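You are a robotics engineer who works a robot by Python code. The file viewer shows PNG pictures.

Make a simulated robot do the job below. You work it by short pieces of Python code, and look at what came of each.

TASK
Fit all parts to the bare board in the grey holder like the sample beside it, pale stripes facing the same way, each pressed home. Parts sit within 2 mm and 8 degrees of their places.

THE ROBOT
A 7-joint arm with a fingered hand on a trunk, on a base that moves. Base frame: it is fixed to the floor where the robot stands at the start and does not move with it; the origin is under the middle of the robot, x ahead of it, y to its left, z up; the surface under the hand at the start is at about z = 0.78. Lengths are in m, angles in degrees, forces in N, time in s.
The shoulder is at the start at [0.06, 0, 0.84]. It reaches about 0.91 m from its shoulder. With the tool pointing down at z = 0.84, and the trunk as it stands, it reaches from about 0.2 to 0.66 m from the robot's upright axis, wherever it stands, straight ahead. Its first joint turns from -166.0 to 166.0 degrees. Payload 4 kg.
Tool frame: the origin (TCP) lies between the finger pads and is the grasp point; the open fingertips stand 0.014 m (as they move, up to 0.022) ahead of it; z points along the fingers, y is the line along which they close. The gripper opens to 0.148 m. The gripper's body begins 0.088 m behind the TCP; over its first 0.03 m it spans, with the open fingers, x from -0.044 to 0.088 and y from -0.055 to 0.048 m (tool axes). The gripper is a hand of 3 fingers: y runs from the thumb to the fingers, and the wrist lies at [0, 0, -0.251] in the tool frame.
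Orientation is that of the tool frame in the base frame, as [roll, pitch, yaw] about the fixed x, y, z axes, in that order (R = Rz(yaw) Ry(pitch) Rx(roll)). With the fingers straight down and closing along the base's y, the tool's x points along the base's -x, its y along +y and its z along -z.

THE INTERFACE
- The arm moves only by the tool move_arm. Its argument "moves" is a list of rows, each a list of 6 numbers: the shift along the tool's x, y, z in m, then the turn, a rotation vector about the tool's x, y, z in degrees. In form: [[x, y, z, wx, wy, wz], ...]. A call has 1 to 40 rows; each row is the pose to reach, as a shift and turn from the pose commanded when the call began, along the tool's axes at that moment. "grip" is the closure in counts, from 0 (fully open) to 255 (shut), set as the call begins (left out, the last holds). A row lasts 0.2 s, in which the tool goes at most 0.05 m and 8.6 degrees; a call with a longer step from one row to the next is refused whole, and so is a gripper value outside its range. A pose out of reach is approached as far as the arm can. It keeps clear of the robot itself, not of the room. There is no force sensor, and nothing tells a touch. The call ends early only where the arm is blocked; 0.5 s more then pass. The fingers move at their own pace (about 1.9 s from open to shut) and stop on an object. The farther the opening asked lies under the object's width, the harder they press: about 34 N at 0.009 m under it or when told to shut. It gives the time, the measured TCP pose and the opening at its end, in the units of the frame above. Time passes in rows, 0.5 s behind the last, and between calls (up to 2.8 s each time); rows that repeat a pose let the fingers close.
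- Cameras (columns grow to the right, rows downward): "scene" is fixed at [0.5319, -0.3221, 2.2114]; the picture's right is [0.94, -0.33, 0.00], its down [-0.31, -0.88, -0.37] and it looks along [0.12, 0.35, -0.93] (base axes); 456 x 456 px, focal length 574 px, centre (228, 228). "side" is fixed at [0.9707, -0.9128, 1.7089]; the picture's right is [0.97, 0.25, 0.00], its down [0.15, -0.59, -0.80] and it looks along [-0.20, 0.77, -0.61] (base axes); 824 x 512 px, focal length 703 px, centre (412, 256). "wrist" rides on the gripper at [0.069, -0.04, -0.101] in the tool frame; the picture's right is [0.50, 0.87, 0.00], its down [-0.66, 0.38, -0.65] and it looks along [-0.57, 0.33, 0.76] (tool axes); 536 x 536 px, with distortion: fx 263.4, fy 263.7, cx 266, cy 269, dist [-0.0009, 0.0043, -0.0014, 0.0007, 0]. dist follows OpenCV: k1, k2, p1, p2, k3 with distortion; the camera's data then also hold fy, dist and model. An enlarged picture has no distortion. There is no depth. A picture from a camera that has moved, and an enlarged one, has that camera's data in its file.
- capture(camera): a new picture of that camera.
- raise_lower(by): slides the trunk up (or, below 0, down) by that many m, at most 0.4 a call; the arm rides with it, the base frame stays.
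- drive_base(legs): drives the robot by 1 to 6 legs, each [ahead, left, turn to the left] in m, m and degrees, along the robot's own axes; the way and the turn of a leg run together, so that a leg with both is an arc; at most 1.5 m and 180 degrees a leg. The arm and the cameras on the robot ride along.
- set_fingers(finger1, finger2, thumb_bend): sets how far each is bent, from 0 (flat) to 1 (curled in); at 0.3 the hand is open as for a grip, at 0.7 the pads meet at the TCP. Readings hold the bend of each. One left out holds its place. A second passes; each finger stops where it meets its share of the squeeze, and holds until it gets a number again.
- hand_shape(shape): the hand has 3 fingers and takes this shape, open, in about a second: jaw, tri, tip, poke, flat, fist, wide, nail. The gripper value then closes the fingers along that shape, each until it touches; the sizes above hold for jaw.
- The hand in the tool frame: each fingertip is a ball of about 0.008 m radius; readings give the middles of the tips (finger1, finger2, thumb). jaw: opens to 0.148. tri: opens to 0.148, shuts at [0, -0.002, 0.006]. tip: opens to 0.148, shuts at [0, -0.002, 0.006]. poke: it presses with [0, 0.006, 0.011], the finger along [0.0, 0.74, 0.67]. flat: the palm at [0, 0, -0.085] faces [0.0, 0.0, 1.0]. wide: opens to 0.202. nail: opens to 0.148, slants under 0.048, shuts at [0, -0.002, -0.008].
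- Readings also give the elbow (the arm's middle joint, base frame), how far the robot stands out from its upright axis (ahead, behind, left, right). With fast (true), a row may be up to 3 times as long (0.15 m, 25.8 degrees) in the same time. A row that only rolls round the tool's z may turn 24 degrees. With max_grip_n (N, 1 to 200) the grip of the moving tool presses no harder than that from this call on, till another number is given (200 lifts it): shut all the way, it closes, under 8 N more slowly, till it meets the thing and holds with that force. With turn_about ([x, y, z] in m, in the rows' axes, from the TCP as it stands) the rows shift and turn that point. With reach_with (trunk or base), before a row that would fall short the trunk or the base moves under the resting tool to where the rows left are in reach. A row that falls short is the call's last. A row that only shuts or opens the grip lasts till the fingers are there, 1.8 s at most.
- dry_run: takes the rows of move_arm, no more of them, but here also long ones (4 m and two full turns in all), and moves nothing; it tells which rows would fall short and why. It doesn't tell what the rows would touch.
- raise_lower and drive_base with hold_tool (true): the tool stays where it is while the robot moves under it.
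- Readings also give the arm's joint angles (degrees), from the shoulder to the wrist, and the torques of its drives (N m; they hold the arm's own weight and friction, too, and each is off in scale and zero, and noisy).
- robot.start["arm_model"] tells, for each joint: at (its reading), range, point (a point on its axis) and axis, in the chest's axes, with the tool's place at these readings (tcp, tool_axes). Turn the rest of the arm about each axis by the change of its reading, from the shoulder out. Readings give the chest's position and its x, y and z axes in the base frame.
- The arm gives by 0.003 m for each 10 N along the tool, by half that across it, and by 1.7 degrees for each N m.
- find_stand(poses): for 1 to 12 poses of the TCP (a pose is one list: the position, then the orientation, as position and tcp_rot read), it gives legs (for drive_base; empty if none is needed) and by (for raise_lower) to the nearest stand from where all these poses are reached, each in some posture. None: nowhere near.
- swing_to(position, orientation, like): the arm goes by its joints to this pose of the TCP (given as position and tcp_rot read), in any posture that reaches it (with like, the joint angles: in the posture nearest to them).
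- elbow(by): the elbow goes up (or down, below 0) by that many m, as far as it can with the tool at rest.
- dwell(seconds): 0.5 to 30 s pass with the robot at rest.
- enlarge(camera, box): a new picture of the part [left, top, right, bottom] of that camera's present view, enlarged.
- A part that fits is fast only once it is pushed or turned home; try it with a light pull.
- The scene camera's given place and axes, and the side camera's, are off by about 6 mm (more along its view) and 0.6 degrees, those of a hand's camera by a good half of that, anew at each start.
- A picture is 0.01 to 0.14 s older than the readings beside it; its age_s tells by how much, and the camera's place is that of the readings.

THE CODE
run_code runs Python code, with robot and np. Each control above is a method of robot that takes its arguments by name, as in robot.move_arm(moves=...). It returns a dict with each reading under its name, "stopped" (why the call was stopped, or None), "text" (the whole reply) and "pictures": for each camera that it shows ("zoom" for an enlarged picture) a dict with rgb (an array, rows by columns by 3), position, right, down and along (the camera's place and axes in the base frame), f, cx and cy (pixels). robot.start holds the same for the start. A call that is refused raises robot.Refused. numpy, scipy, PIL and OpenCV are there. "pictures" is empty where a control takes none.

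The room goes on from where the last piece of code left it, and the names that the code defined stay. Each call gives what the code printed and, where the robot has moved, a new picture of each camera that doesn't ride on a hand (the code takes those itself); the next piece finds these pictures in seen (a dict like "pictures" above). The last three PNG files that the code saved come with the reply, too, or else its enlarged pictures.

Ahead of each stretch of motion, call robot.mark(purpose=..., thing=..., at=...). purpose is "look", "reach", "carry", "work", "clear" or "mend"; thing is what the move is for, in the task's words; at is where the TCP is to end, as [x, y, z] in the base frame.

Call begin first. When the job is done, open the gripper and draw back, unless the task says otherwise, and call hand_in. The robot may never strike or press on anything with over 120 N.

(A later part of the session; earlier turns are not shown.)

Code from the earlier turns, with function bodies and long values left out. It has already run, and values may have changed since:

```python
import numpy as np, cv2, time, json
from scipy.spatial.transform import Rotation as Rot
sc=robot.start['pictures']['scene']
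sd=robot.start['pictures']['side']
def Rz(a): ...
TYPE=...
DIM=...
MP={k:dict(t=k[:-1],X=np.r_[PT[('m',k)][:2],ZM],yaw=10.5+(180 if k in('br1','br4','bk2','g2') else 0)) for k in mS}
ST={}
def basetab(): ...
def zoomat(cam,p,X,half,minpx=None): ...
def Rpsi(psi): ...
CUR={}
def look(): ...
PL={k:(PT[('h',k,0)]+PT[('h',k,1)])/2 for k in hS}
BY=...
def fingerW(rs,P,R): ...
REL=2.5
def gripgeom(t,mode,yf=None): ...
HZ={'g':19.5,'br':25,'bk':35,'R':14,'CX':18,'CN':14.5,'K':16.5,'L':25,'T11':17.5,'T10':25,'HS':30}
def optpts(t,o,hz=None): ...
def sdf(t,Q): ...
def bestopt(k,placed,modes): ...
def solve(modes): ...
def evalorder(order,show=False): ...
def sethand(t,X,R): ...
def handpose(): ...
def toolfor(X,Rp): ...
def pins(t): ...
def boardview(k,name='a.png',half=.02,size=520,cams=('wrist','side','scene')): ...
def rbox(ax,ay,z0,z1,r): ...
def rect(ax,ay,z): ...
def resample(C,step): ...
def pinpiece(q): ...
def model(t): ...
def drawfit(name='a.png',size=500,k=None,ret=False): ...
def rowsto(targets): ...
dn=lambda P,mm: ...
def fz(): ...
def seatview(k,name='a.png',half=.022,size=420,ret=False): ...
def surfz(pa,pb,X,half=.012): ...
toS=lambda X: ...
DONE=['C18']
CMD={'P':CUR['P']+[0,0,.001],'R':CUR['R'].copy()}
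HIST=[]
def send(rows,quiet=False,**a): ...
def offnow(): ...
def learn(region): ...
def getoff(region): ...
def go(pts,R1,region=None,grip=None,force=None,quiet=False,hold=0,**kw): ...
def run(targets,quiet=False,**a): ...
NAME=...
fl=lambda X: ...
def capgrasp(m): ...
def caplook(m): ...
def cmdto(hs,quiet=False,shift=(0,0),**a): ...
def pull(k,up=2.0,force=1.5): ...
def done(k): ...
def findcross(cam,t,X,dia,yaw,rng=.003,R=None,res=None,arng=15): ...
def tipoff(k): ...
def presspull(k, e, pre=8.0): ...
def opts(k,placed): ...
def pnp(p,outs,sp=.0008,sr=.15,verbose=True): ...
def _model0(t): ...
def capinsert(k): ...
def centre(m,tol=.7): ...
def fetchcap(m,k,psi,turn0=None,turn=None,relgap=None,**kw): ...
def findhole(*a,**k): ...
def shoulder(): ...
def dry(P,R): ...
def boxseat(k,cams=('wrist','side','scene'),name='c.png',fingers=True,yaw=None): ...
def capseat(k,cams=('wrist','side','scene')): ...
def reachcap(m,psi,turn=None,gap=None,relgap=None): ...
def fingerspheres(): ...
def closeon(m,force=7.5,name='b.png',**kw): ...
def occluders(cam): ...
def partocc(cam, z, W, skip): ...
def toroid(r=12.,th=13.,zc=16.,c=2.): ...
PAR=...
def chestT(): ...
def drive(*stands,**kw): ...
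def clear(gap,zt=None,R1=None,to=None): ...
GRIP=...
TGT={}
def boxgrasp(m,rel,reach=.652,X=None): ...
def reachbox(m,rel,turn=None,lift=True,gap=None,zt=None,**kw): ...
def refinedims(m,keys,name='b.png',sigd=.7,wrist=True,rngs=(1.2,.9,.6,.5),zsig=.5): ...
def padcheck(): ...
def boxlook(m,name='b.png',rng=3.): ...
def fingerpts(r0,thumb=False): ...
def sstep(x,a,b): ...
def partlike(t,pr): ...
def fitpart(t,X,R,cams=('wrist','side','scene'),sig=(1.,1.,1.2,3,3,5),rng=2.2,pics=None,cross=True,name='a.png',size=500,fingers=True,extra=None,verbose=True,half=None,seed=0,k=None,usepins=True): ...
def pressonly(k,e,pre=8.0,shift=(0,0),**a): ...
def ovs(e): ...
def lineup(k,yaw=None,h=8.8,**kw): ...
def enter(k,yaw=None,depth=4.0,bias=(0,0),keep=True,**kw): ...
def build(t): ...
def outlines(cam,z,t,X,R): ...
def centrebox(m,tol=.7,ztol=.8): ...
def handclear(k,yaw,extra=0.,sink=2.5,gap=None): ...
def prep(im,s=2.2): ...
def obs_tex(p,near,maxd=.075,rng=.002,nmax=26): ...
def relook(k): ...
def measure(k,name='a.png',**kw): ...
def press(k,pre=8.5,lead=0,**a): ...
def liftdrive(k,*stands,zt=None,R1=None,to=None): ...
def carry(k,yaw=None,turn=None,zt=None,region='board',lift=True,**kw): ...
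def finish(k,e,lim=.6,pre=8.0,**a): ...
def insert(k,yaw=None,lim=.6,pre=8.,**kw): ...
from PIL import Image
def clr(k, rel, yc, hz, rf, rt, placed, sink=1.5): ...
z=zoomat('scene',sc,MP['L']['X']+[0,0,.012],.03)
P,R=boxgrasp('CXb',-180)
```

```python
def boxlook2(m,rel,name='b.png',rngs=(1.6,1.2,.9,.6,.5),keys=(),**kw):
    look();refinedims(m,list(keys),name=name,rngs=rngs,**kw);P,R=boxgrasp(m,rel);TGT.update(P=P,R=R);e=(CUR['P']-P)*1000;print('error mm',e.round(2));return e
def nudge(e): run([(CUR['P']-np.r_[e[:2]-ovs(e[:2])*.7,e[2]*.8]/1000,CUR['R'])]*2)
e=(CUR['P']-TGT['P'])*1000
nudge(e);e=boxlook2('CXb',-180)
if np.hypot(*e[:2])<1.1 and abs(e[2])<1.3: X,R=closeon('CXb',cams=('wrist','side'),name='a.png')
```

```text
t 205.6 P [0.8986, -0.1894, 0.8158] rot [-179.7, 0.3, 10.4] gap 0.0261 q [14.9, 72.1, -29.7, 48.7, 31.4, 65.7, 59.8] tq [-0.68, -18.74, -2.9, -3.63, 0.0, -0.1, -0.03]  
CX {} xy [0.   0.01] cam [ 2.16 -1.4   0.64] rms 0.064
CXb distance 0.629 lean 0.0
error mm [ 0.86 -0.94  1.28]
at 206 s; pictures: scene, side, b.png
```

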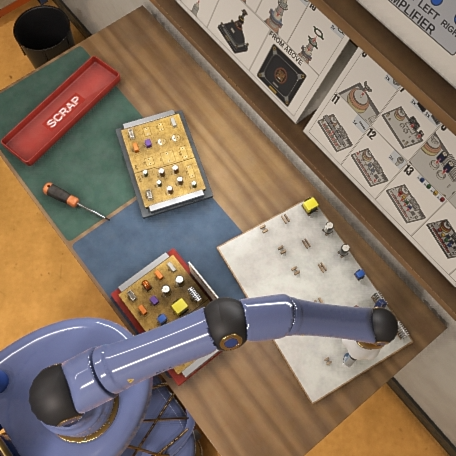

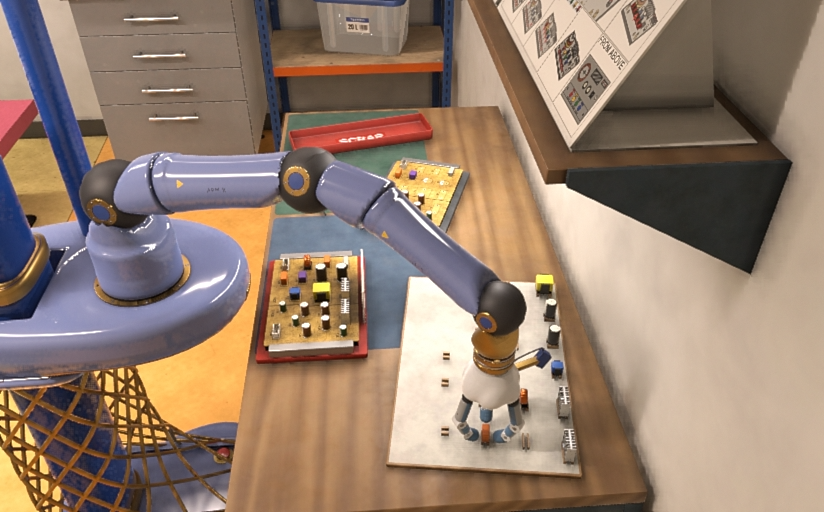

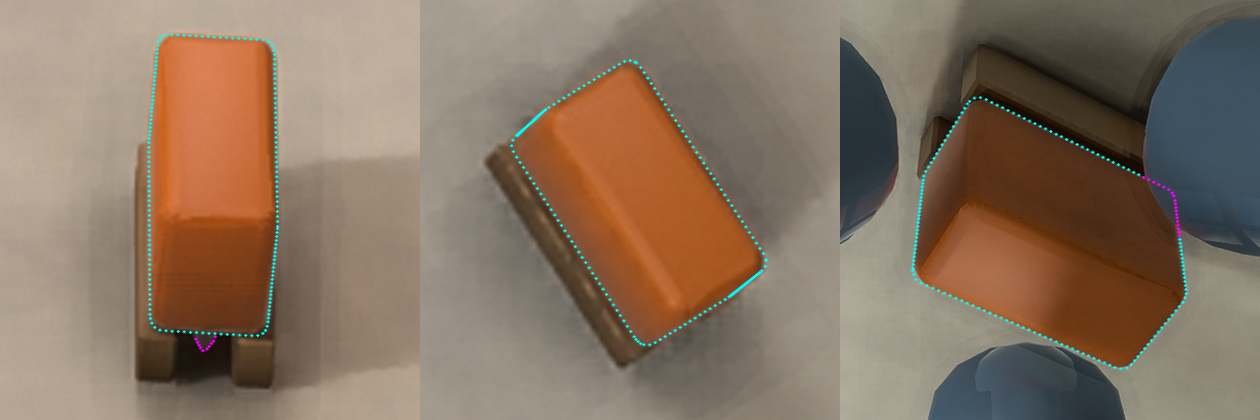

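```python
nudge(e);e=boxlook2('CXb',-180)
if np.hypot(*e[:2])<1.2 and abs(e[2])<1.3:
    X,R=closeon('CXb',cams=('wrist','side'),name='b.png')
    print(handclear('CX3',BY))
    if ST['finger_gap']>.008 and ST['finger_gap']<.016:
        liftdrive('CX3',(0.163,0.07,0.),zt=.875)
        X,R=carry('CX3',lift=False,zt=.875)
```

```text
t 206.4 P [0.899, -0.1888, 0.8169] rot [-179.7, 0.3, 10.4] gap 0.0261 q [14.8, 72.0, -29.7, 48.9, 31.4, 65.6, 59.9] tq [-0.26, -18.91, -2.63, -3.83, -0.02, -0.11, -0.04]  
CX {} xy [-0. -0.] cam [ 1.88 -0.28 -0.3 ] rms 0.064
CXb distance 0.629 lean 0.0
error mm [0.75 0.49 0.51]
t 207.4 P [0.8991, -0.1888, 0.8169] rot [-179.7, 0.3, 10.4] gap 0.0126 q [14.8, 72.0, -29.7, 48.9, 31.4, 65.6, 59.8] tq [-0.54, -17.79, -2.57, -3.62, 0.02, -0.01, -0.01]  
[[0.0122, 0.0054, 0.0068], [-0.0126, 0.0073, 0.0061], [-0.0001, -0.0141, 0.0049]]
fit CX d [ 0.13  0.47 -0.42  0.14 -0.67 -0.02] n {'wrist': 85, 'side': 135}  yaw 10.48 tilt [-0.67 -0.14] sd tips [0.12 0.24 0.08]
in hand [-0.39  3.99 19.52]
{('R1', 0): 1.4}
base [0.1627 0.0707 0.3844] t 211.1  reading-CMD [ 4.6 -2.4  2.6]
t 214.4 P [0.6471, 0.5619, 0.8477] rot [-179.5, 1.1, -0.9] gap 0.0122 q [-35.1, 68.3, -30.6, 50.9, 32.0, 67.9, 119.6] tq [-0.29, -18.66, -2.77, -3.46, 0.06, -0.14, -0.02]  
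pnp n 15  d [ 2.07 -1.12  0.03 -0.12  0.09  0.03] rms 0.18 tool [0.6489 0.5605 0.8491] psi 179.12 lean [-1.18  0.36]
fit CX d [ 0.46 -0.76  1.32  0.57  0.9  -0.09] n {'wrist': 80, 'side': 149, 'scene': 132}  yaw -0.85 tilt [ 1.09 -0.68] sd tips [0.08 0.15 0.06]
CX3 underside [ 2.3  -4.3  18.82] pin tips [ 2.18 -4.22 12.22] in hand [-0.09  4.65 18.18] slip [ 0.3   0.66 -1.34]
offset board [ 2.9 -2.5  5.5] [-0.18  0.41  0.4 ]
at 214 s; pictures: scene, side, b.png, a.png
```

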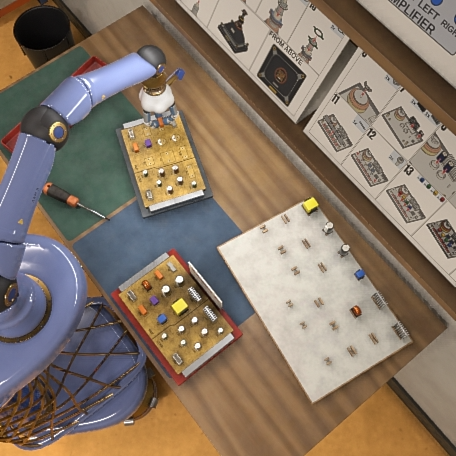

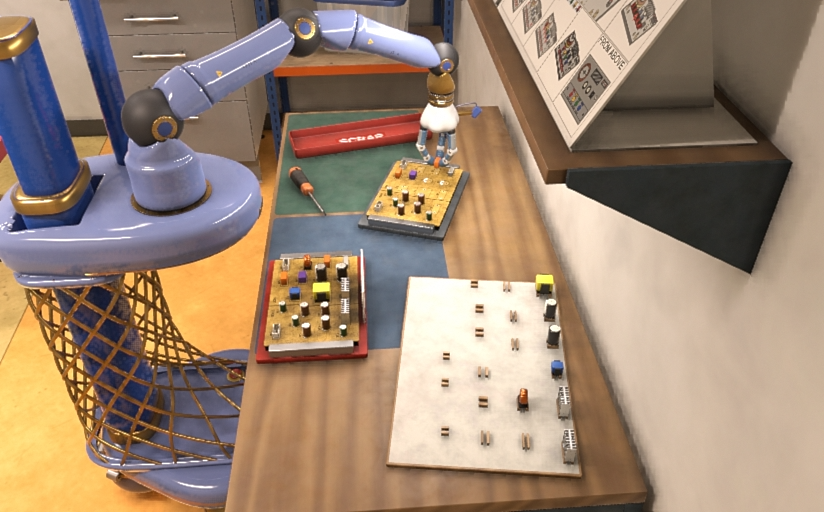

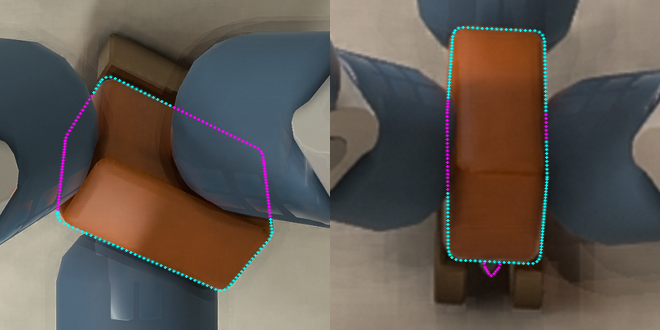

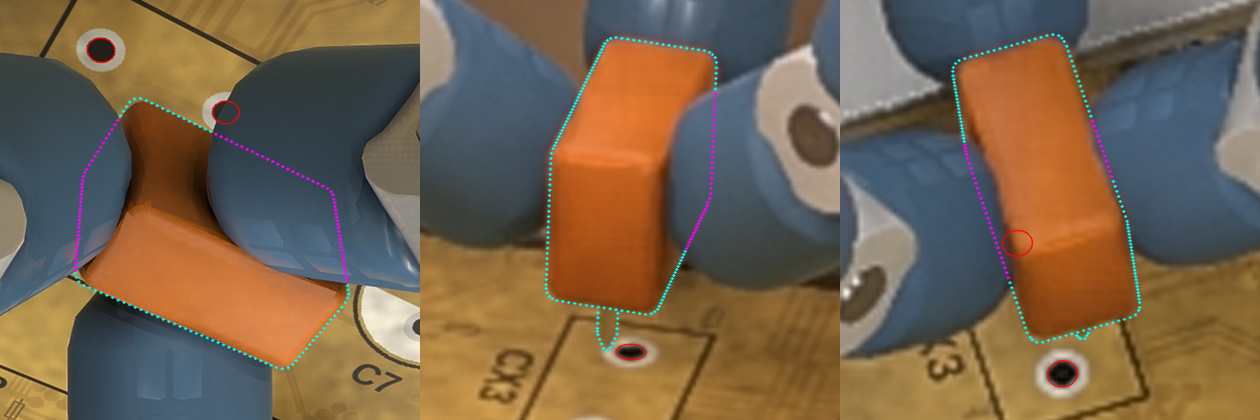

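```python
print(handclear('CX3',BY),handclear('CX3',BY,sink=0))
ok=insert('CX3',lim=.5);print(ok)
```

```text
{('R1', 0): 1.6} {('R1', 0): 3.0}
t 215.2 P [0.6455, 0.5654, 0.8362] rot [179.8, 0.1, -1.1] gap 0.0122 q [-36.1, 69.3, -31.0, 51.0, 31.6, 66.5, 120.6] tq [-0.62, -18.71, -2.85, -3.68, -0.01, -0.13, -0.09]  
pnp n 17  d [ 1.87 -1.34  0.78 -0.09  0.07  0.15] rms 0.24 tool [0.6468 0.564  0.8389] psi 179.09 lean [-0.17 -0.29]
fit CX d [ 0.03 -0.01  0.03  0.1   0.16 -0.17] n {'wrist': 80, 'side': 148, 'scene': 131}  yaw -1.06 tilt [ 0.24 -0.13] sd tips [0.08 0.14 0.06]
CX3 underside [ 0.55 -0.99  8.72] pin tips [ 0.53 -0.98  2.12] in hand [-0.08  4.64 18.15] slip [ 0.01 -0.01 -0.03]
t 216.4 P [0.6445, 0.5655, 0.8333] rot [179.8, 0.1, -1.0] gap 0.0122 q [-36.0, 69.7, -30.9, 50.7, 31.6, 66.3, 120.7] tq [-0.41, -16.94, -2.74, -3.4, -0.04, -0.28, 0.06]  
pnp n 18  d [ 1.24 -0.67  0.64 -0.08  0.02  0.05] rms 0.24 tool [0.6465 0.5648 0.8358] psi 179.11 lean [-0.13 -0.26]
fit CX d [-0.05 -0.11  0.2  -0.32  0.83  0.65] n {'wrist': 81, 'side': 146, 'scene': 129}  yaw -0.39 tilt [1.03 0.17] sd tips [0.09 0.14 0.06]
CX3 underside [ 0.11 -0.39  5.86] pin tips [-0.01 -0.41 -0.74] in hand [-0.26  4.81 17.95] slip [-0.18  0.17 -0.2 ]
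F 2.8
t 217.6 P [0.6454, 0.5664, 0.8263] rot [179.7, -0.1, -1.0] gap 0.0131 q [-35.9, 70.7, -30.7, 50.1, 31.7, 65.8, 120.9] tq [-0.28, -10.69, -0.85, -1.51, 0.13, -0.74, 0.0]  
pnp n 18  d [ 1.01 -1.07  0.34  0.02  0.03  0.08] rms 0.27 tool [0.6462 0.5651 0.8285] psi 179.12 lean [ 0.04 -0.24]
F 12.7 [[0.0103, 0.0069, 0.0047], [-0.0121, 0.0067, 0.0049], [-0.0002, -0.0124, 0.005]]
CX3 seat (outline) [-0.1  -0.17  0.14] tilt [0.4 0.6] yaw 0.2
t 219.0 P [0.6449, 0.5668, 0.8302] rot [179.9, 0.1, -1.1] gap 0.0127 q [-36.0, 70.1, -30.7, 50.4, 31.6, 66.2, 120.9] tq [-0.58, -20.28, -2.58, -4.29, 0.12, -0.47, -0.1]  
pnp n 18  d [ 1.74 -0.71 -0.07 -0.13  0.03  0.12] rms 0.25 tool [0.6464 0.5656 0.8319] psi 179.07 lean [-0.14 -0.31]
pull F -2.6 [[0.0117, 0.0068, 0.006], [-0.0127, 0.0072, 0.0062], [-0.0007, -0.0144, 0.0051]]
CX3 seat (outline) [-0.11 -0.2   0.2 ] tilt [0.5 0.5] yaw 0.1
True
at 219 s; pictures: scene, side, a.png, c.png
```

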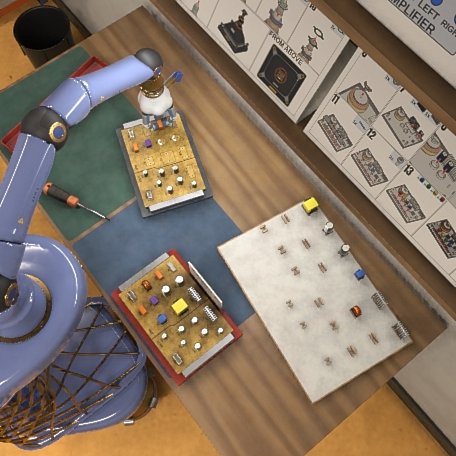

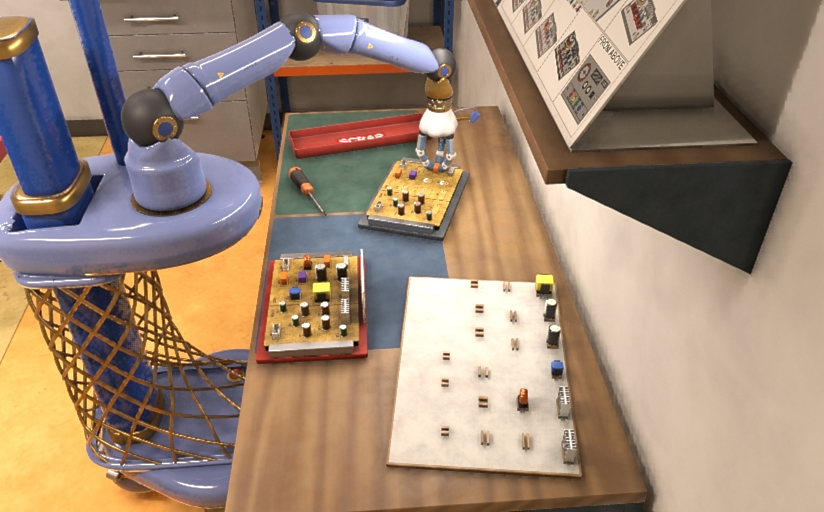

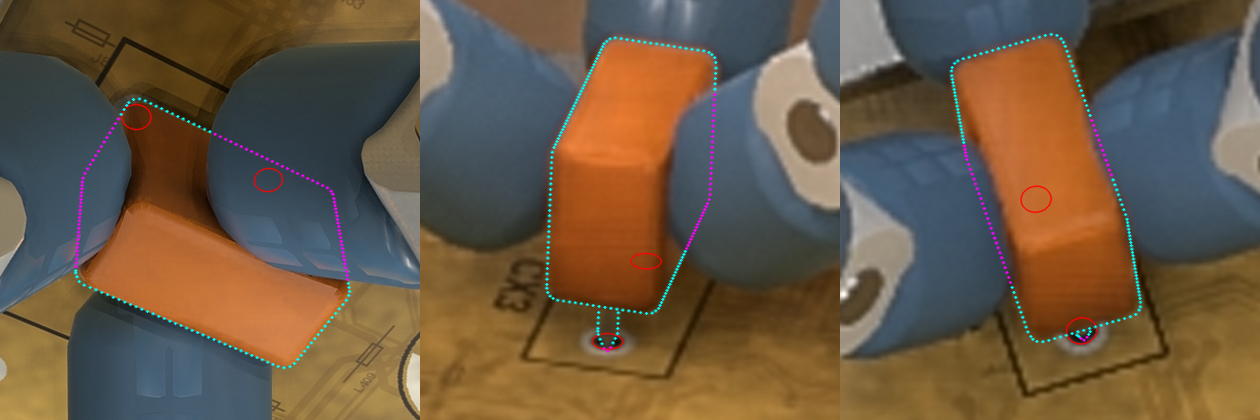

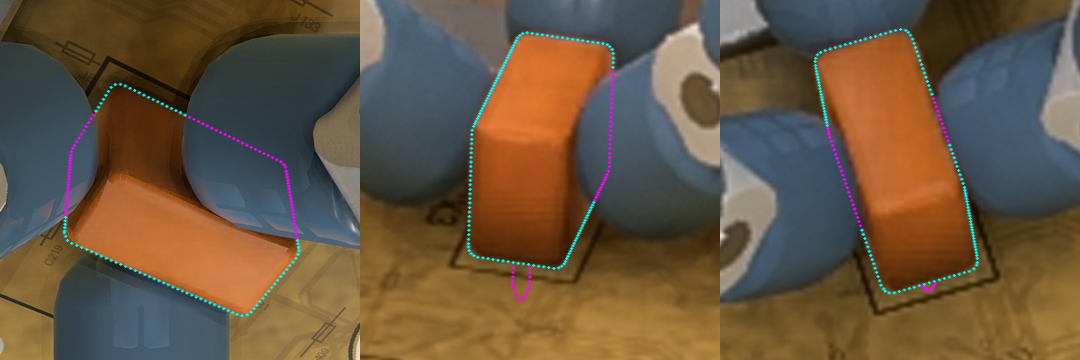

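```python
_getoff0=getoff
BIAS={'mat':np.array([0,-.45,2.2])/1000,'board':np.array([-.3,-.45,1.9])/1000};AFTER={}
def getoff(region):
    d,Rd=_getoff0(region);AFTER['d']=ST['P']-CMD['P'];return AFTER['d']+BIAS[region],Rd
_learn0=learn
def learn(region):
    _learn0(region);print('  beyond the reading',((HIST[-1][1]-AFTER['d'])*1000).round(1))
GRIP['L'].update(hz=26.3,yc=3.3)
print(clr('L2',180,3.3,26.3,16,15,DONE),clr('L2',180,3.3,26.3,20,20,DONE,0))
clear(.021,zt=.88)
robot.mark(purpose='reach',thing=NAME['L'],at=fl(MP['L']['X']+[0,0,.026]))
drive((0.163,-0.298,0.))
e=reachbox('L',-180,lift=False,gap=29,zt=.88)
boxseat('CX3',('side','scene'))
```

```text
{('CX3', 0): 3.4} {('CX3', 0): 2.3}
base [ 0.1622 -0.2998 -0.5179] t 223.4  reading-CMD [2.  0.9 1.7]
L distance 0.649 lean 0.0
t 226.3 P [0.9478, -0.1041, 0.8206] rot [-180.0, 0.1, 10.6] gap 0.029 q [1.5, 76.8, -26.3, 35.3, 27.1, 71.5, 80.7] tq [-0.15, -19.28, -1.78, -3.3, -0.01, -0.15, -0.05]  
camera shift [-0.25 -1.02  0.34] error mm [-0.7  -0.1  -1.03]
offset mat [1.3 0.4 2.9] [-0.12  0.32  0.33]
  beyond the reading [-0.7 -0.5  1.2]
CX3 seat (outline) [-0.12 -0.13  0.18] tilt [0.6 0.8] yaw 0.3
at 226 s; pictures: scene, side, b.png, c.png
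```

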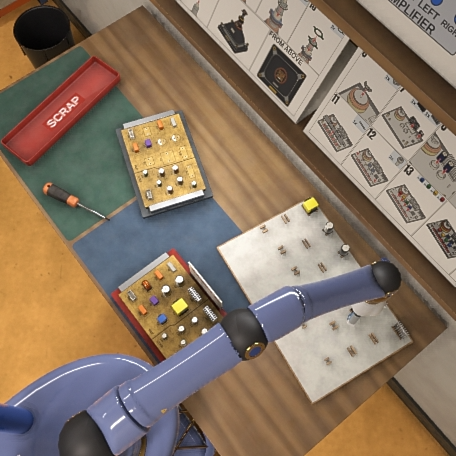

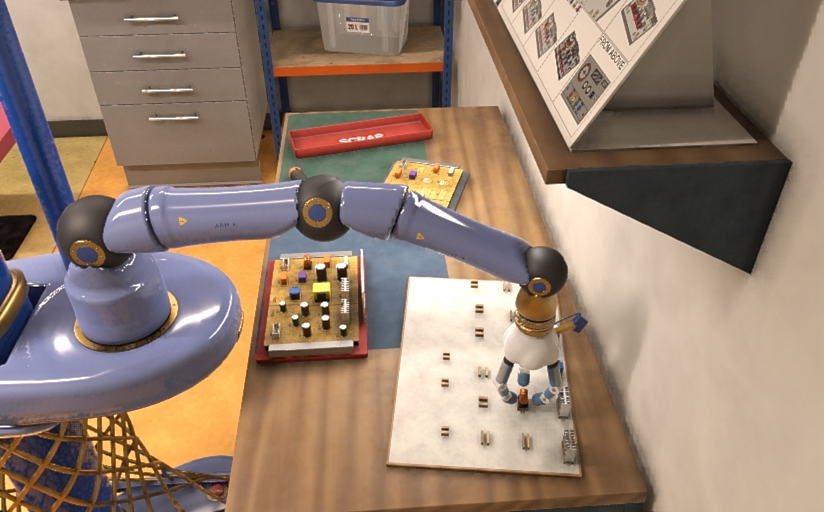

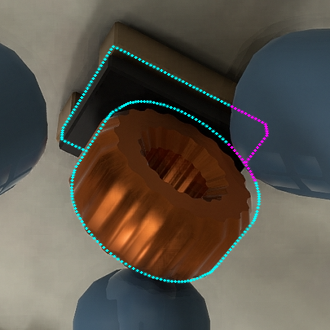

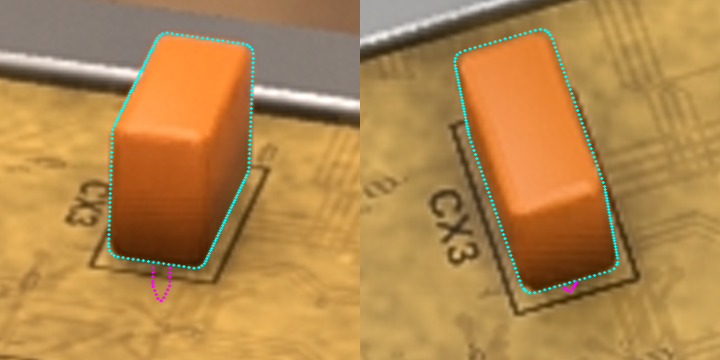

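```python
refinedims('L',['a','b','hb','R','th','h','r'],name='a.png')
P,R=boxgrasp('L',-180);TGT.update(P=P,R=R);print('err',((CUR['P']-P)*1000).round(2))
z=zoomat('wrist',CUR['p'],MP['L']['X']+[0,0,.014],.026);Image.fromarray(z['rgb']).save('b.png')
```

```text
L {'a': 16.2, 'b': 25.38, 'hb': 4.37, 'R': 12.16, 'th': 12.25, 'h': 28.19, 'r': 2.74} xy [-0.07 -0.29] cam [ 0.17 -0.66 -0.55] rms 0.088
L distance 0.652 lean 0.1
err [-0.45 -0.48 -1.58]
at 226 s; pictures: a.png, b.png
```

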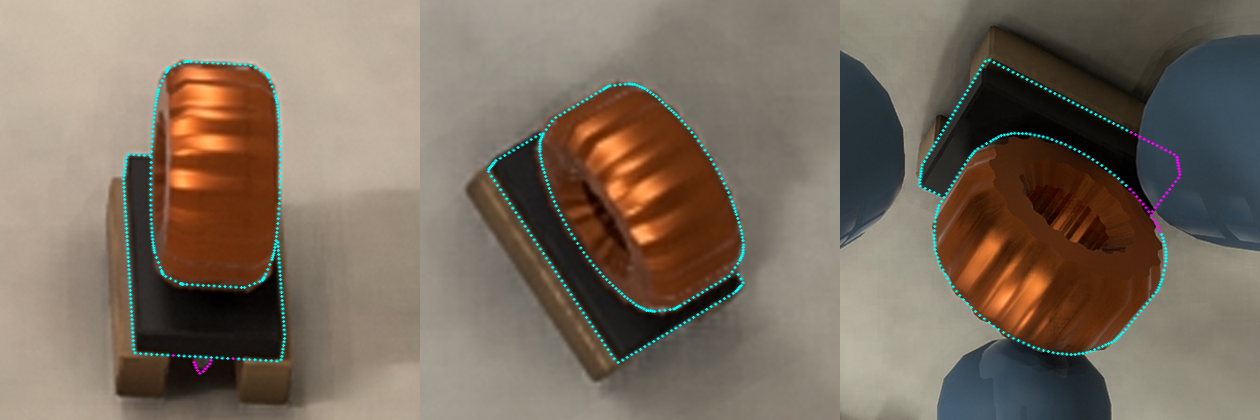

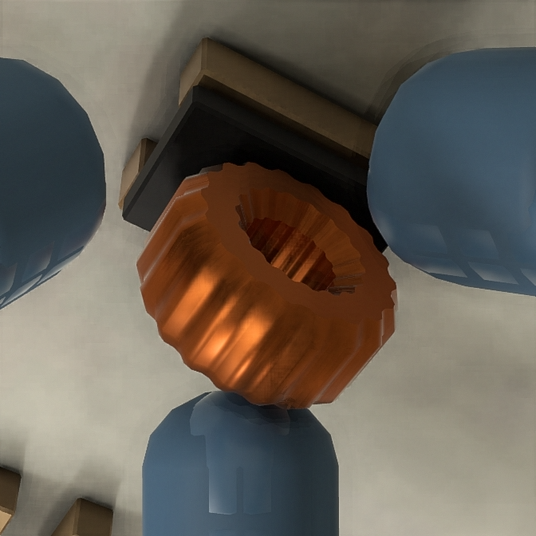

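```python
DIM['L']=(16.2,25.4,28.2)
X,R=closeon('L',cams=('wrist','side'),name='a.png')
print(handclear('L2',BY),handclear('L2',BY,sink=0))
```

```text
t 228.1 P [0.9476, -0.1049, 0.8222] rot [-180.0, 0.0, 10.6] gap 0.0127 q [1.5, 76.6, -26.3, 35.7, 27.1, 71.4, 80.6] tq [-0.38, -19.11, -1.95, -3.68, 0.01, -0.03, 0.0]  
[[0.0119, 0.0062, 0.0059], [-0.0108, 0.0054, 0.0056], [-0.0002, -0.013, 0.0054]]
fit L d [ 0.99 -0.36 -0.    3.08  0.01  0.91] n {'wrist': 112, 'side': 171}  yaw 11.39 tilt [ 0.04 -3.07] sd tips [0.1  0.2  0.06]
in hand [ 1.62  2.72 24.  ]
{('CX3', 0): 3.9, ('CN5', 1): 9.1} {('CX3', 0): 5.2, ('CN5', 1): 10.8}
at 228 s; pictures: scene, side, a.png
```

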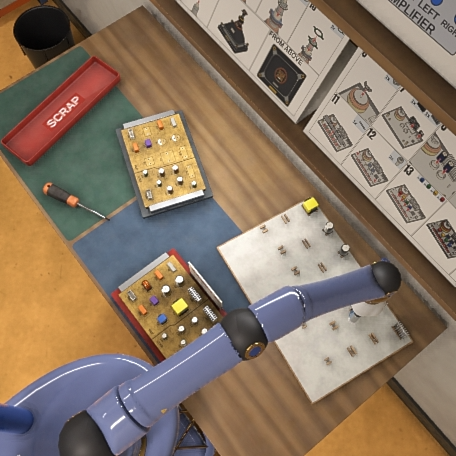

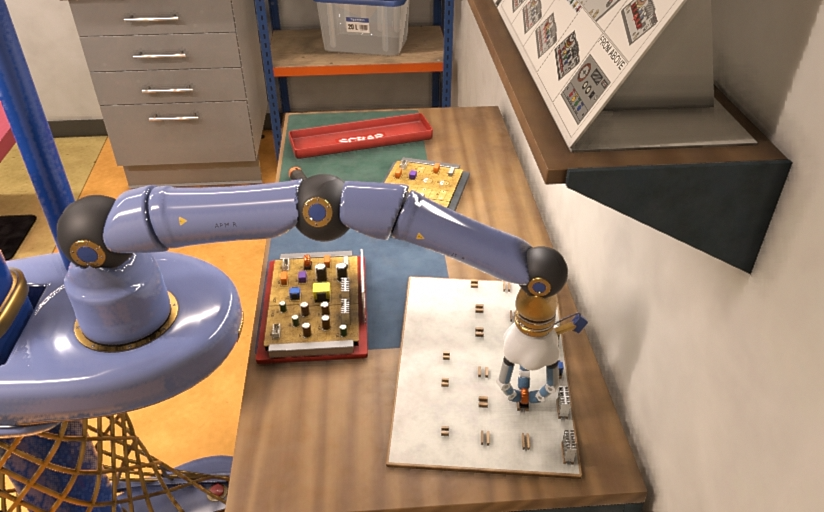

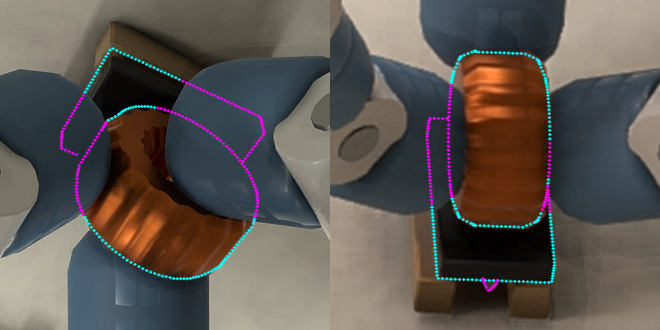

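```python
liftdrive('L2',(0.163,0.01,0.),zt=.885)
X,R=carry('L2',lift=False,zt=.885)
print(handclear('L2',BY),handclear('L2',BY,sink=0))
```

```text
base [0.1633 0.0134 0.1959] t 232.1  reading-CMD [ 1.4 -0.5  1.2]
t 235.1 P [0.6026, 0.5631, 0.8455] rot [177.2, 0.8, -1.7] gap 0.0127 q [-42.3, 69.4, -27.5, 47.7, 26.1, 70.4, 132.1] tq [-0.26, -18.17, -2.24, -3.79, -0.01, 0.0, 0.02]  
pnp n 15  d [ 1.15 -0.41  0.09 -0.04  0.06  0.01] rms 0.29 tool [0.6043 0.5628 0.8475] psi 178.36 lean [-0.97 -2.86]
fit L d [-1.03 -0.62 -0.52 -4.84  1.66 -0.64] n {'wrist': 110, 'side': 226, 'scene': 171}  yaw -1.57 tilt [1.93 4.7 ] sd tips [0.07 0.15 0.05]
L2 underside [-2.04 -1.76 11.11] pin tips [-2.26 -2.31  4.54] in hand [ 0.24  4.55 24.58] slip [-1.38  1.82  0.58]
offset board [ 0.6 -1.   3.2] [-0.12  0.56  0.3 ]
  beyond the reading [-0.8 -0.5  2. ]
{('CX3', 0): 3.4, ('CN5', 1): 8.5} {('CX3', 0): 4.8, ('CN5', 1): 10.1}
at 235 s; pictures: scene, side, a.png
```

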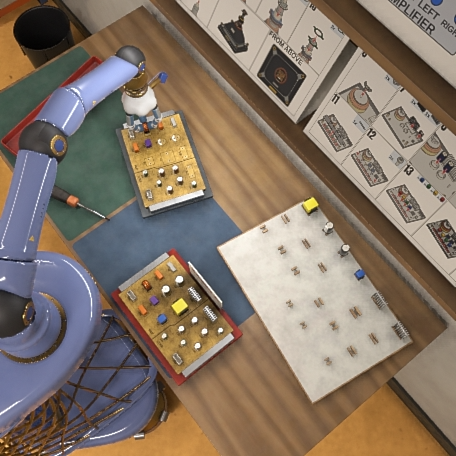

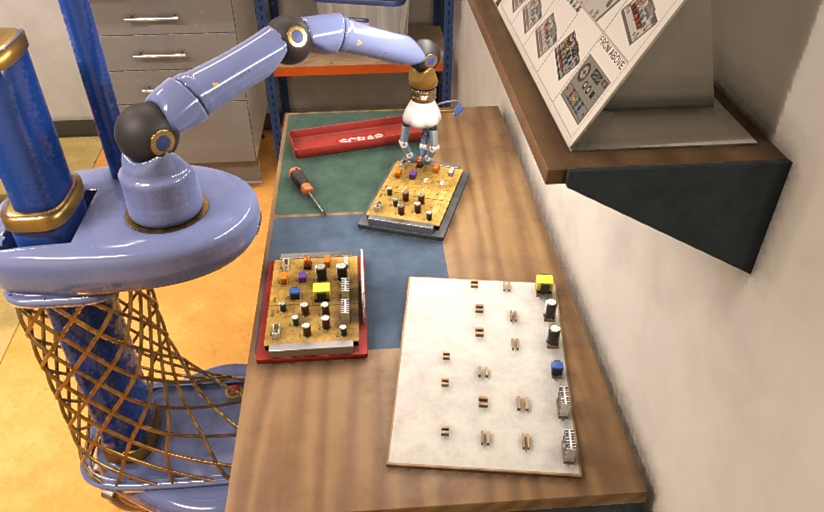

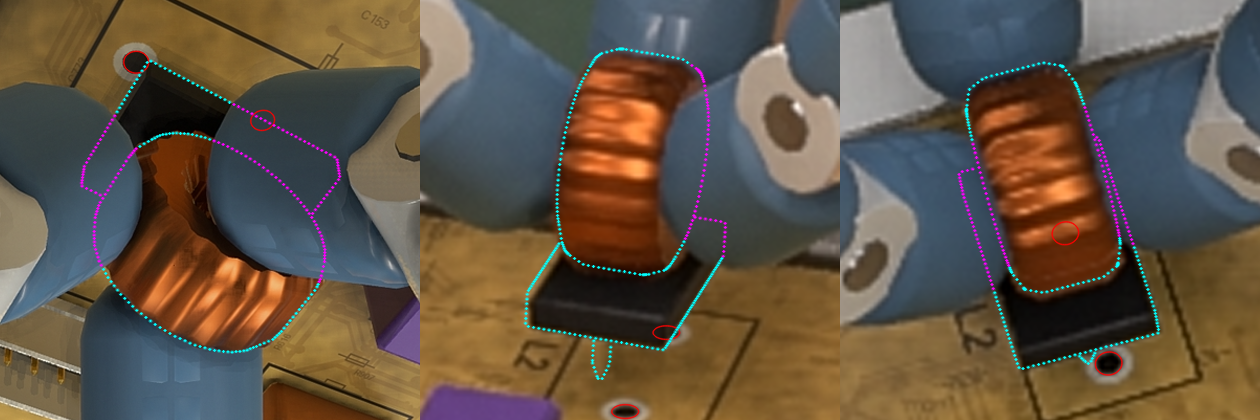

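```python
X,R=measure('L2',sig=(.6,.6,.8,3,3,3),size=420)
X,R=lineup('L2')
```

```text
pnp n 15  d [ 1.14 -0.41  0.09 -0.04  0.06  0.01] rms 0.29 tool [0.6043 0.5628 0.8475] psi 178.36 lean [-0.97 -2.86]
fit L d [-0.05  0.05 -0.06 -0.47  0.05  0.13] n {'wrist': 110, 'side': 229, 'scene': 170}  yaw -1.45 tilt [1.97 5.18] sd tips [0.07 0.15 0.05]
L2 underside [-2.1  -1.83 11.06] pin tips [-2.33 -2.43  4.5 ] in hand [ 0.17  4.61 24.63] slip [-0.06  0.07  0.05]
t 235.7 P [0.6034, 0.5629, 0.8441] rot [-177.5, -1.4, -0.8] gap 0.0127 q [-43.5, 63.6, -26.2, 60.0, 28.0, 59.1, 127.1] tq [-0.61, -17.62, -2.49, -3.76, -0.07, -0.01, 0.03]  
pnp n 11  d [ 1.65 -0.76  0.67 -0.07  0.03  0.05] rms 0.24 tool [0.6051 0.5615 0.8463] psi 179.24 lean [1.44 2.39]
fit L d [ 0.33 -0.01  0.16 -0.13 -0.36  1.79] n {'wrist': 111, 'side': 222, 'scene': 141}  yaw 1.31 tilt [-0.83  0.07] sd tips [0.07 0.14 0.05]
L2 underside [ 0.27 -0.93  9.67] pin tips [ 0.37 -0.94  3.07] in hand [ 0.6   4.64 24.48] slip [ 0.42  0.03 -0.15]
at 236 s; pictures: scene, side, a.png
```

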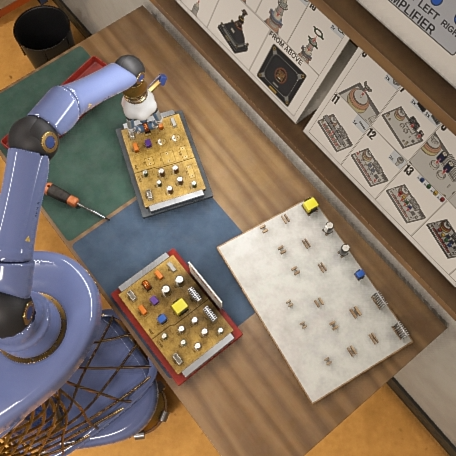

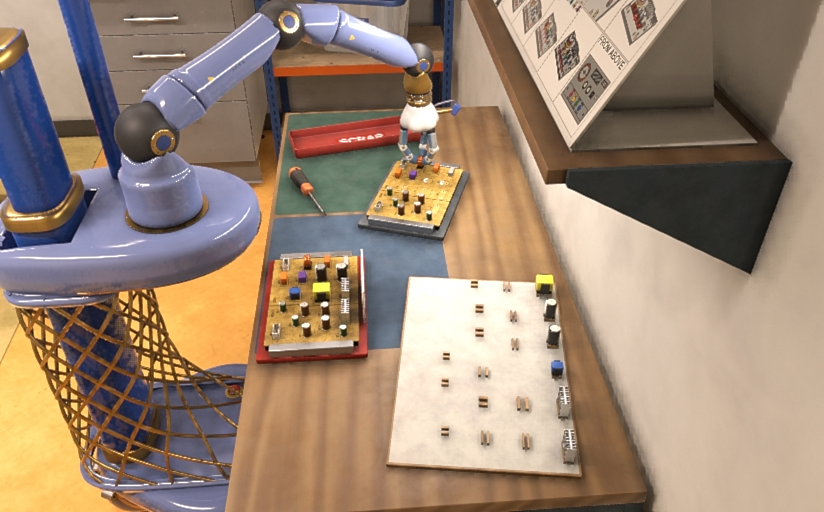

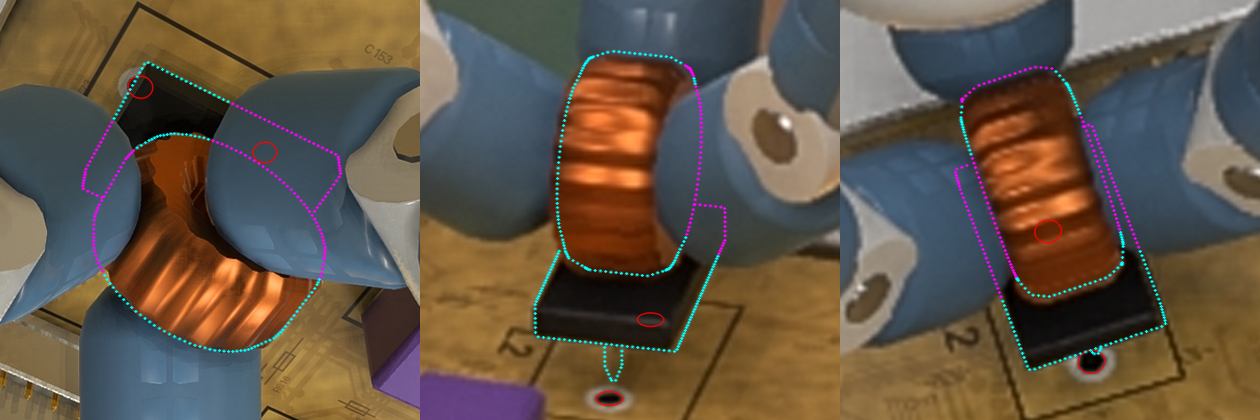

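```python
X,R=handpose();sethand('L',X,Rz(-1.2)@R)
print(handclear('L2',BY))
ok=insert('L2',lim=.7);print(ok)
```

```text
{('CX3', 0): 3.5, ('CN5', 1): 8.2}
t 237.0 P [0.6033, 0.5623, 0.841] rot [-177.5, -1.4, -0.8] gap 0.0127 q [-43.3, 64.1, -26.0, 60.0, 28.1, 58.7, 127.0] tq [-0.53, -16.37, -2.52, -2.78, -0.21, 0.15, -0.06]  
pnp n 10  d [ 2.11 -0.37 -0.46 -0.02 -0.01  0.03] rms 0.27 tool [0.6058 0.561  0.8414] psi 179.22 lean [1.4  2.37]
fit L d [-0.11  0.15  0.21  0.12  0.12  0.69] n {'wrist': 110, 'side': 214, 'scene': 135}  yaw 0.78 tilt [-0.68 -0.02] sd tips [0.07 0.15 0.05]
L2 underside [ 0.81 -1.24  5.  ] pin tips [ 0.89 -1.23 -1.6 ] in hand [ 0.47  4.45 24.28] slip [-0.13 -0.19 -0.2 ]
F 2.9
not in
False
at 237 s; pictures: scene, side, a.png
```

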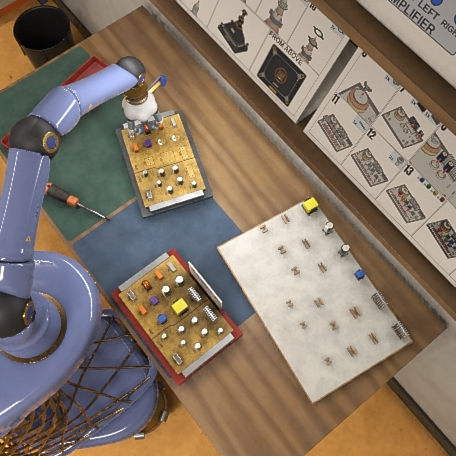

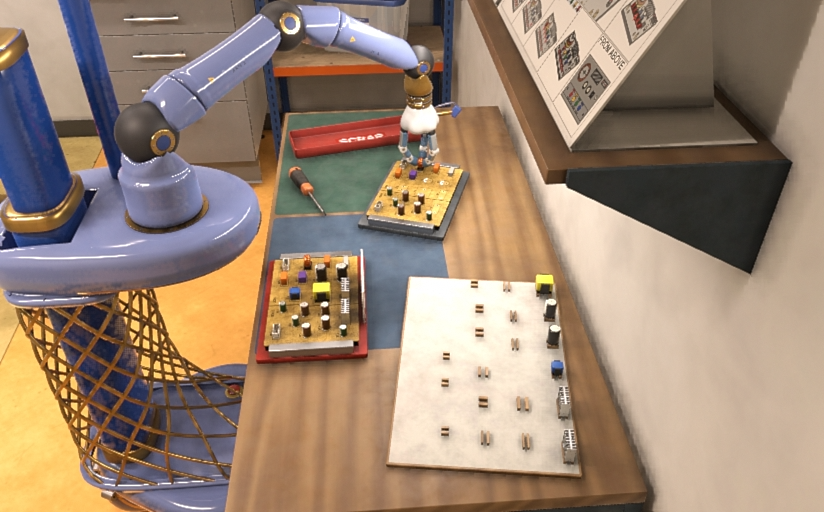

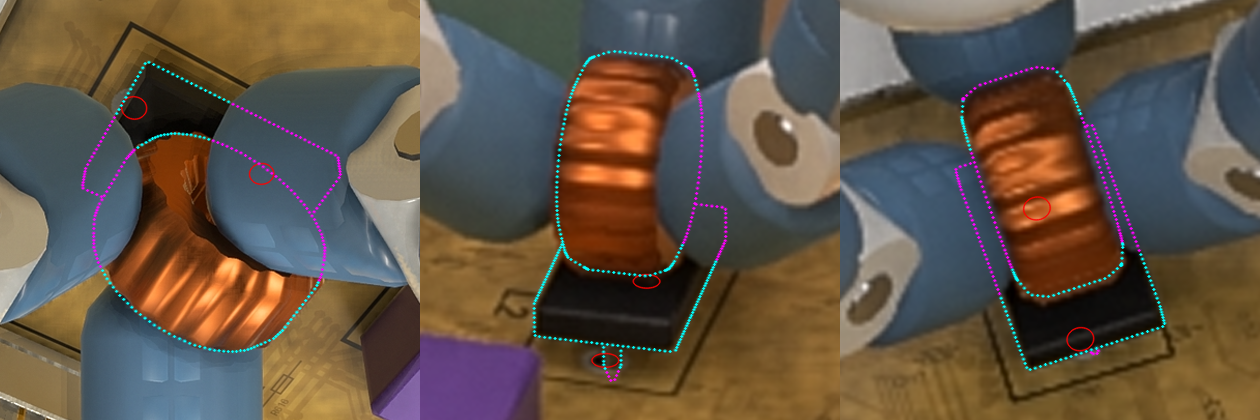

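```python
X,R=handpose();e=(X-PL['L2'])*1000
ok=finish('L2',e,lim=.7);print(ok)
```

```text
t 238.3 P [0.6038, 0.5645, 0.8335] rot [-177.4, -1.4, -0.9] gap 0.0116 q [-43.3, 64.9, -25.9, 59.6, 28.2, 58.0, 127.2] tq [0.17, -9.82, -1.19, -0.43, -0.24, 0.57, -0.07]  
pnp n 9  d [ 1.37 -1.54  0.59 -0.03  0.03  0.03] rms 0.34 tool [0.605  0.5625 0.8355] psi 179.2 lean [1.51 2.49]
F 13.4 [[0.0124, 0.0053, 0.0044], [-0.0111, 0.0061, 0.0051], [0.0004, -0.0131, 0.0061]]
L2 seat (outline) [-0.36  0.18 -0.17] tilt [1.1 0.7] yaw 0.7
t 239.7 P [0.6035, 0.5619, 0.836] rot [-177.6, -1.3, -1.0] gap 0.0126 q [-43.4, 64.2, -25.9, 60.1, 28.0, 58.5, 127.1] tq [-0.18, -19.07, -3.25, -3.39, -0.19, 0.56, -0.02]  
pnp n 9  d [ 1.12 -0.11  0.49  0.02  0.02  0.07] rms 0.28 tool [0.6048 0.5616 0.8388] psi 179.18 lean [1.32 2.33]
pull F -1.5 [[0.0129, 0.0058, 0.0058], [-0.012, 0.0064, 0.006], [0.0007, -0.0149, 0.0061]]
L2 seat (outline) [-0.36  0.21 -0.18] tilt [1.1 0.7] yaw 0.5
True
at 240 s; pictures: scene, side, c.png
```

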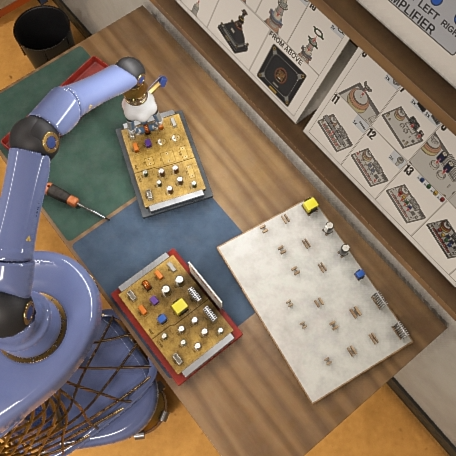

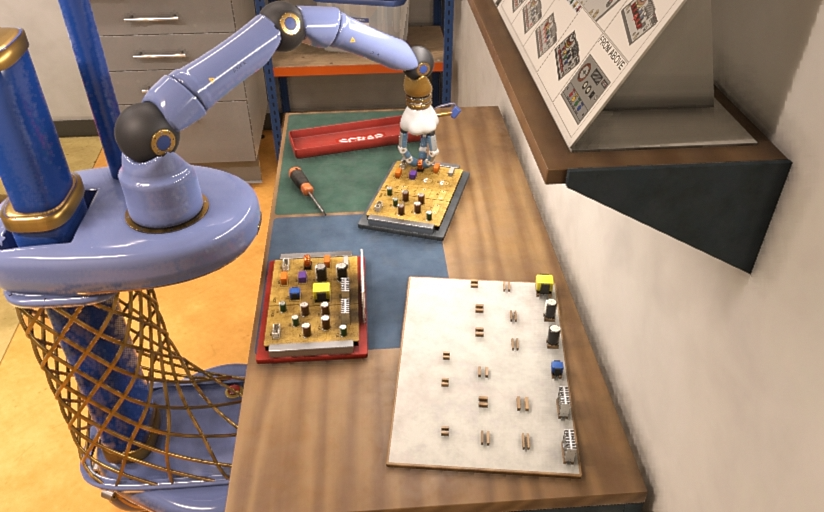

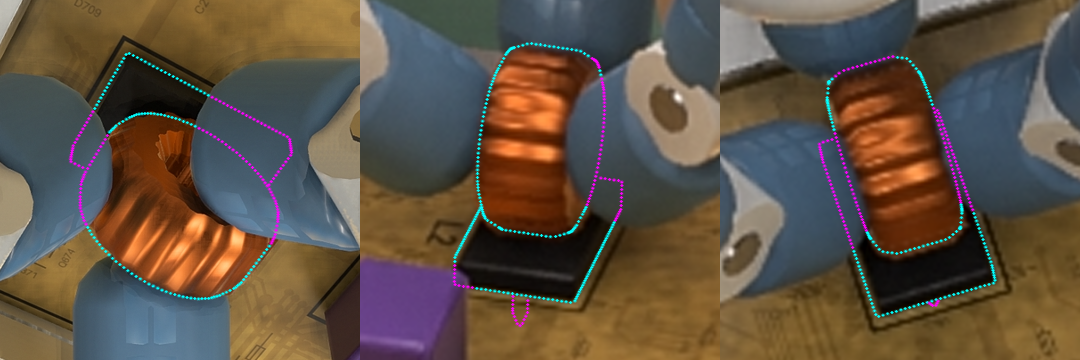

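```python
def standof(r):
    if r.get('legs') is None: return None
    f=basetab().copy();out=[]
    for a,l,t in r['legs']:
        th=np.radians(t);d=np.array([a,l])
        if abs(th)>1e-6: d=np.array([[np.sin(th),-(1-np.cos(th))],[1-np.cos(th),np.sin(th)]])/th@d
        f[:2]+=Rz(f[2])[:2,:2]@d;f[2]+=t;out.append(f.round(3).tolist())
    return out,r['by']
def pose6(P,R): return [float(v) for v in np.r_[P,Rot.from_matrix(R).as_euler('xyz',degrees=True)]]
for m in ('T11','T10','HSa','HSb','bk1','bk2'):
    for psi in (10.5,-169.5):
        r=robot.find_stand(poses=[pose6(MP[m]['X']+[0,0,.025],Rpsi(psi))]);print(m,psi,standof(r))
r=robot.find_stand(poses=[pose6(MP[m]['X']+[0,0,.025],Rpsi(10.5)) for m in ('T11','T10','HSa','HSb','bk1','bk2')]);print(standof(r));print(r['text'][:600])
print(robot.start['stands out'],robot.start.keys())
Image.fromarray(robot.start['pictures']['scene']['rgb']).resize((912,912)).save('a.png');Image.fromarray(robot.start['pictures']['side']['rgb']).save('b.png')
```

```text
T11 10.5 ([[0.692, -0.885, 0.196], [0.692, -0.885, 15.196]], 0.0)
T11 -169.5 ([[0.692, -0.885, 0.196], [0.692, -0.885, 15.196]], 0.0)
T10 10.5 None
T10 -169.5 None
HSa 10.5 ([[0.617, -0.886, 0.196]], 0.0)
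HSa -169.5 ([[0.617, -0.886, 0.196]], 0.0)
HSb 10.5 ([[0.542, -0.886, 0.196]], 0.0)
HSb -169.5 ([[0.542, -0.886, 0.196]], 0.0)
bk1 10.5 None
bk1 -169.5 None
bk2 10.5 None
bk2 -169.5 None
None
legs: None
by: None
[0.467, 0.285, 0.337, 0.261] dict_keys(['stopped', 'text', 'clock', 'position', 'tcp_rot', 'finger_gap', 'shape', 'bend', 'fingertips', 'joint angles', 'joint torques', 'elbow', 'trunk travel left (down, up)', 'robot x, y, heading', 'stands out', 'chest position', 'chest axes', 'pictures', 'arm_model'])
at 240 s; pictures: scene, side, a.png, b.png
```

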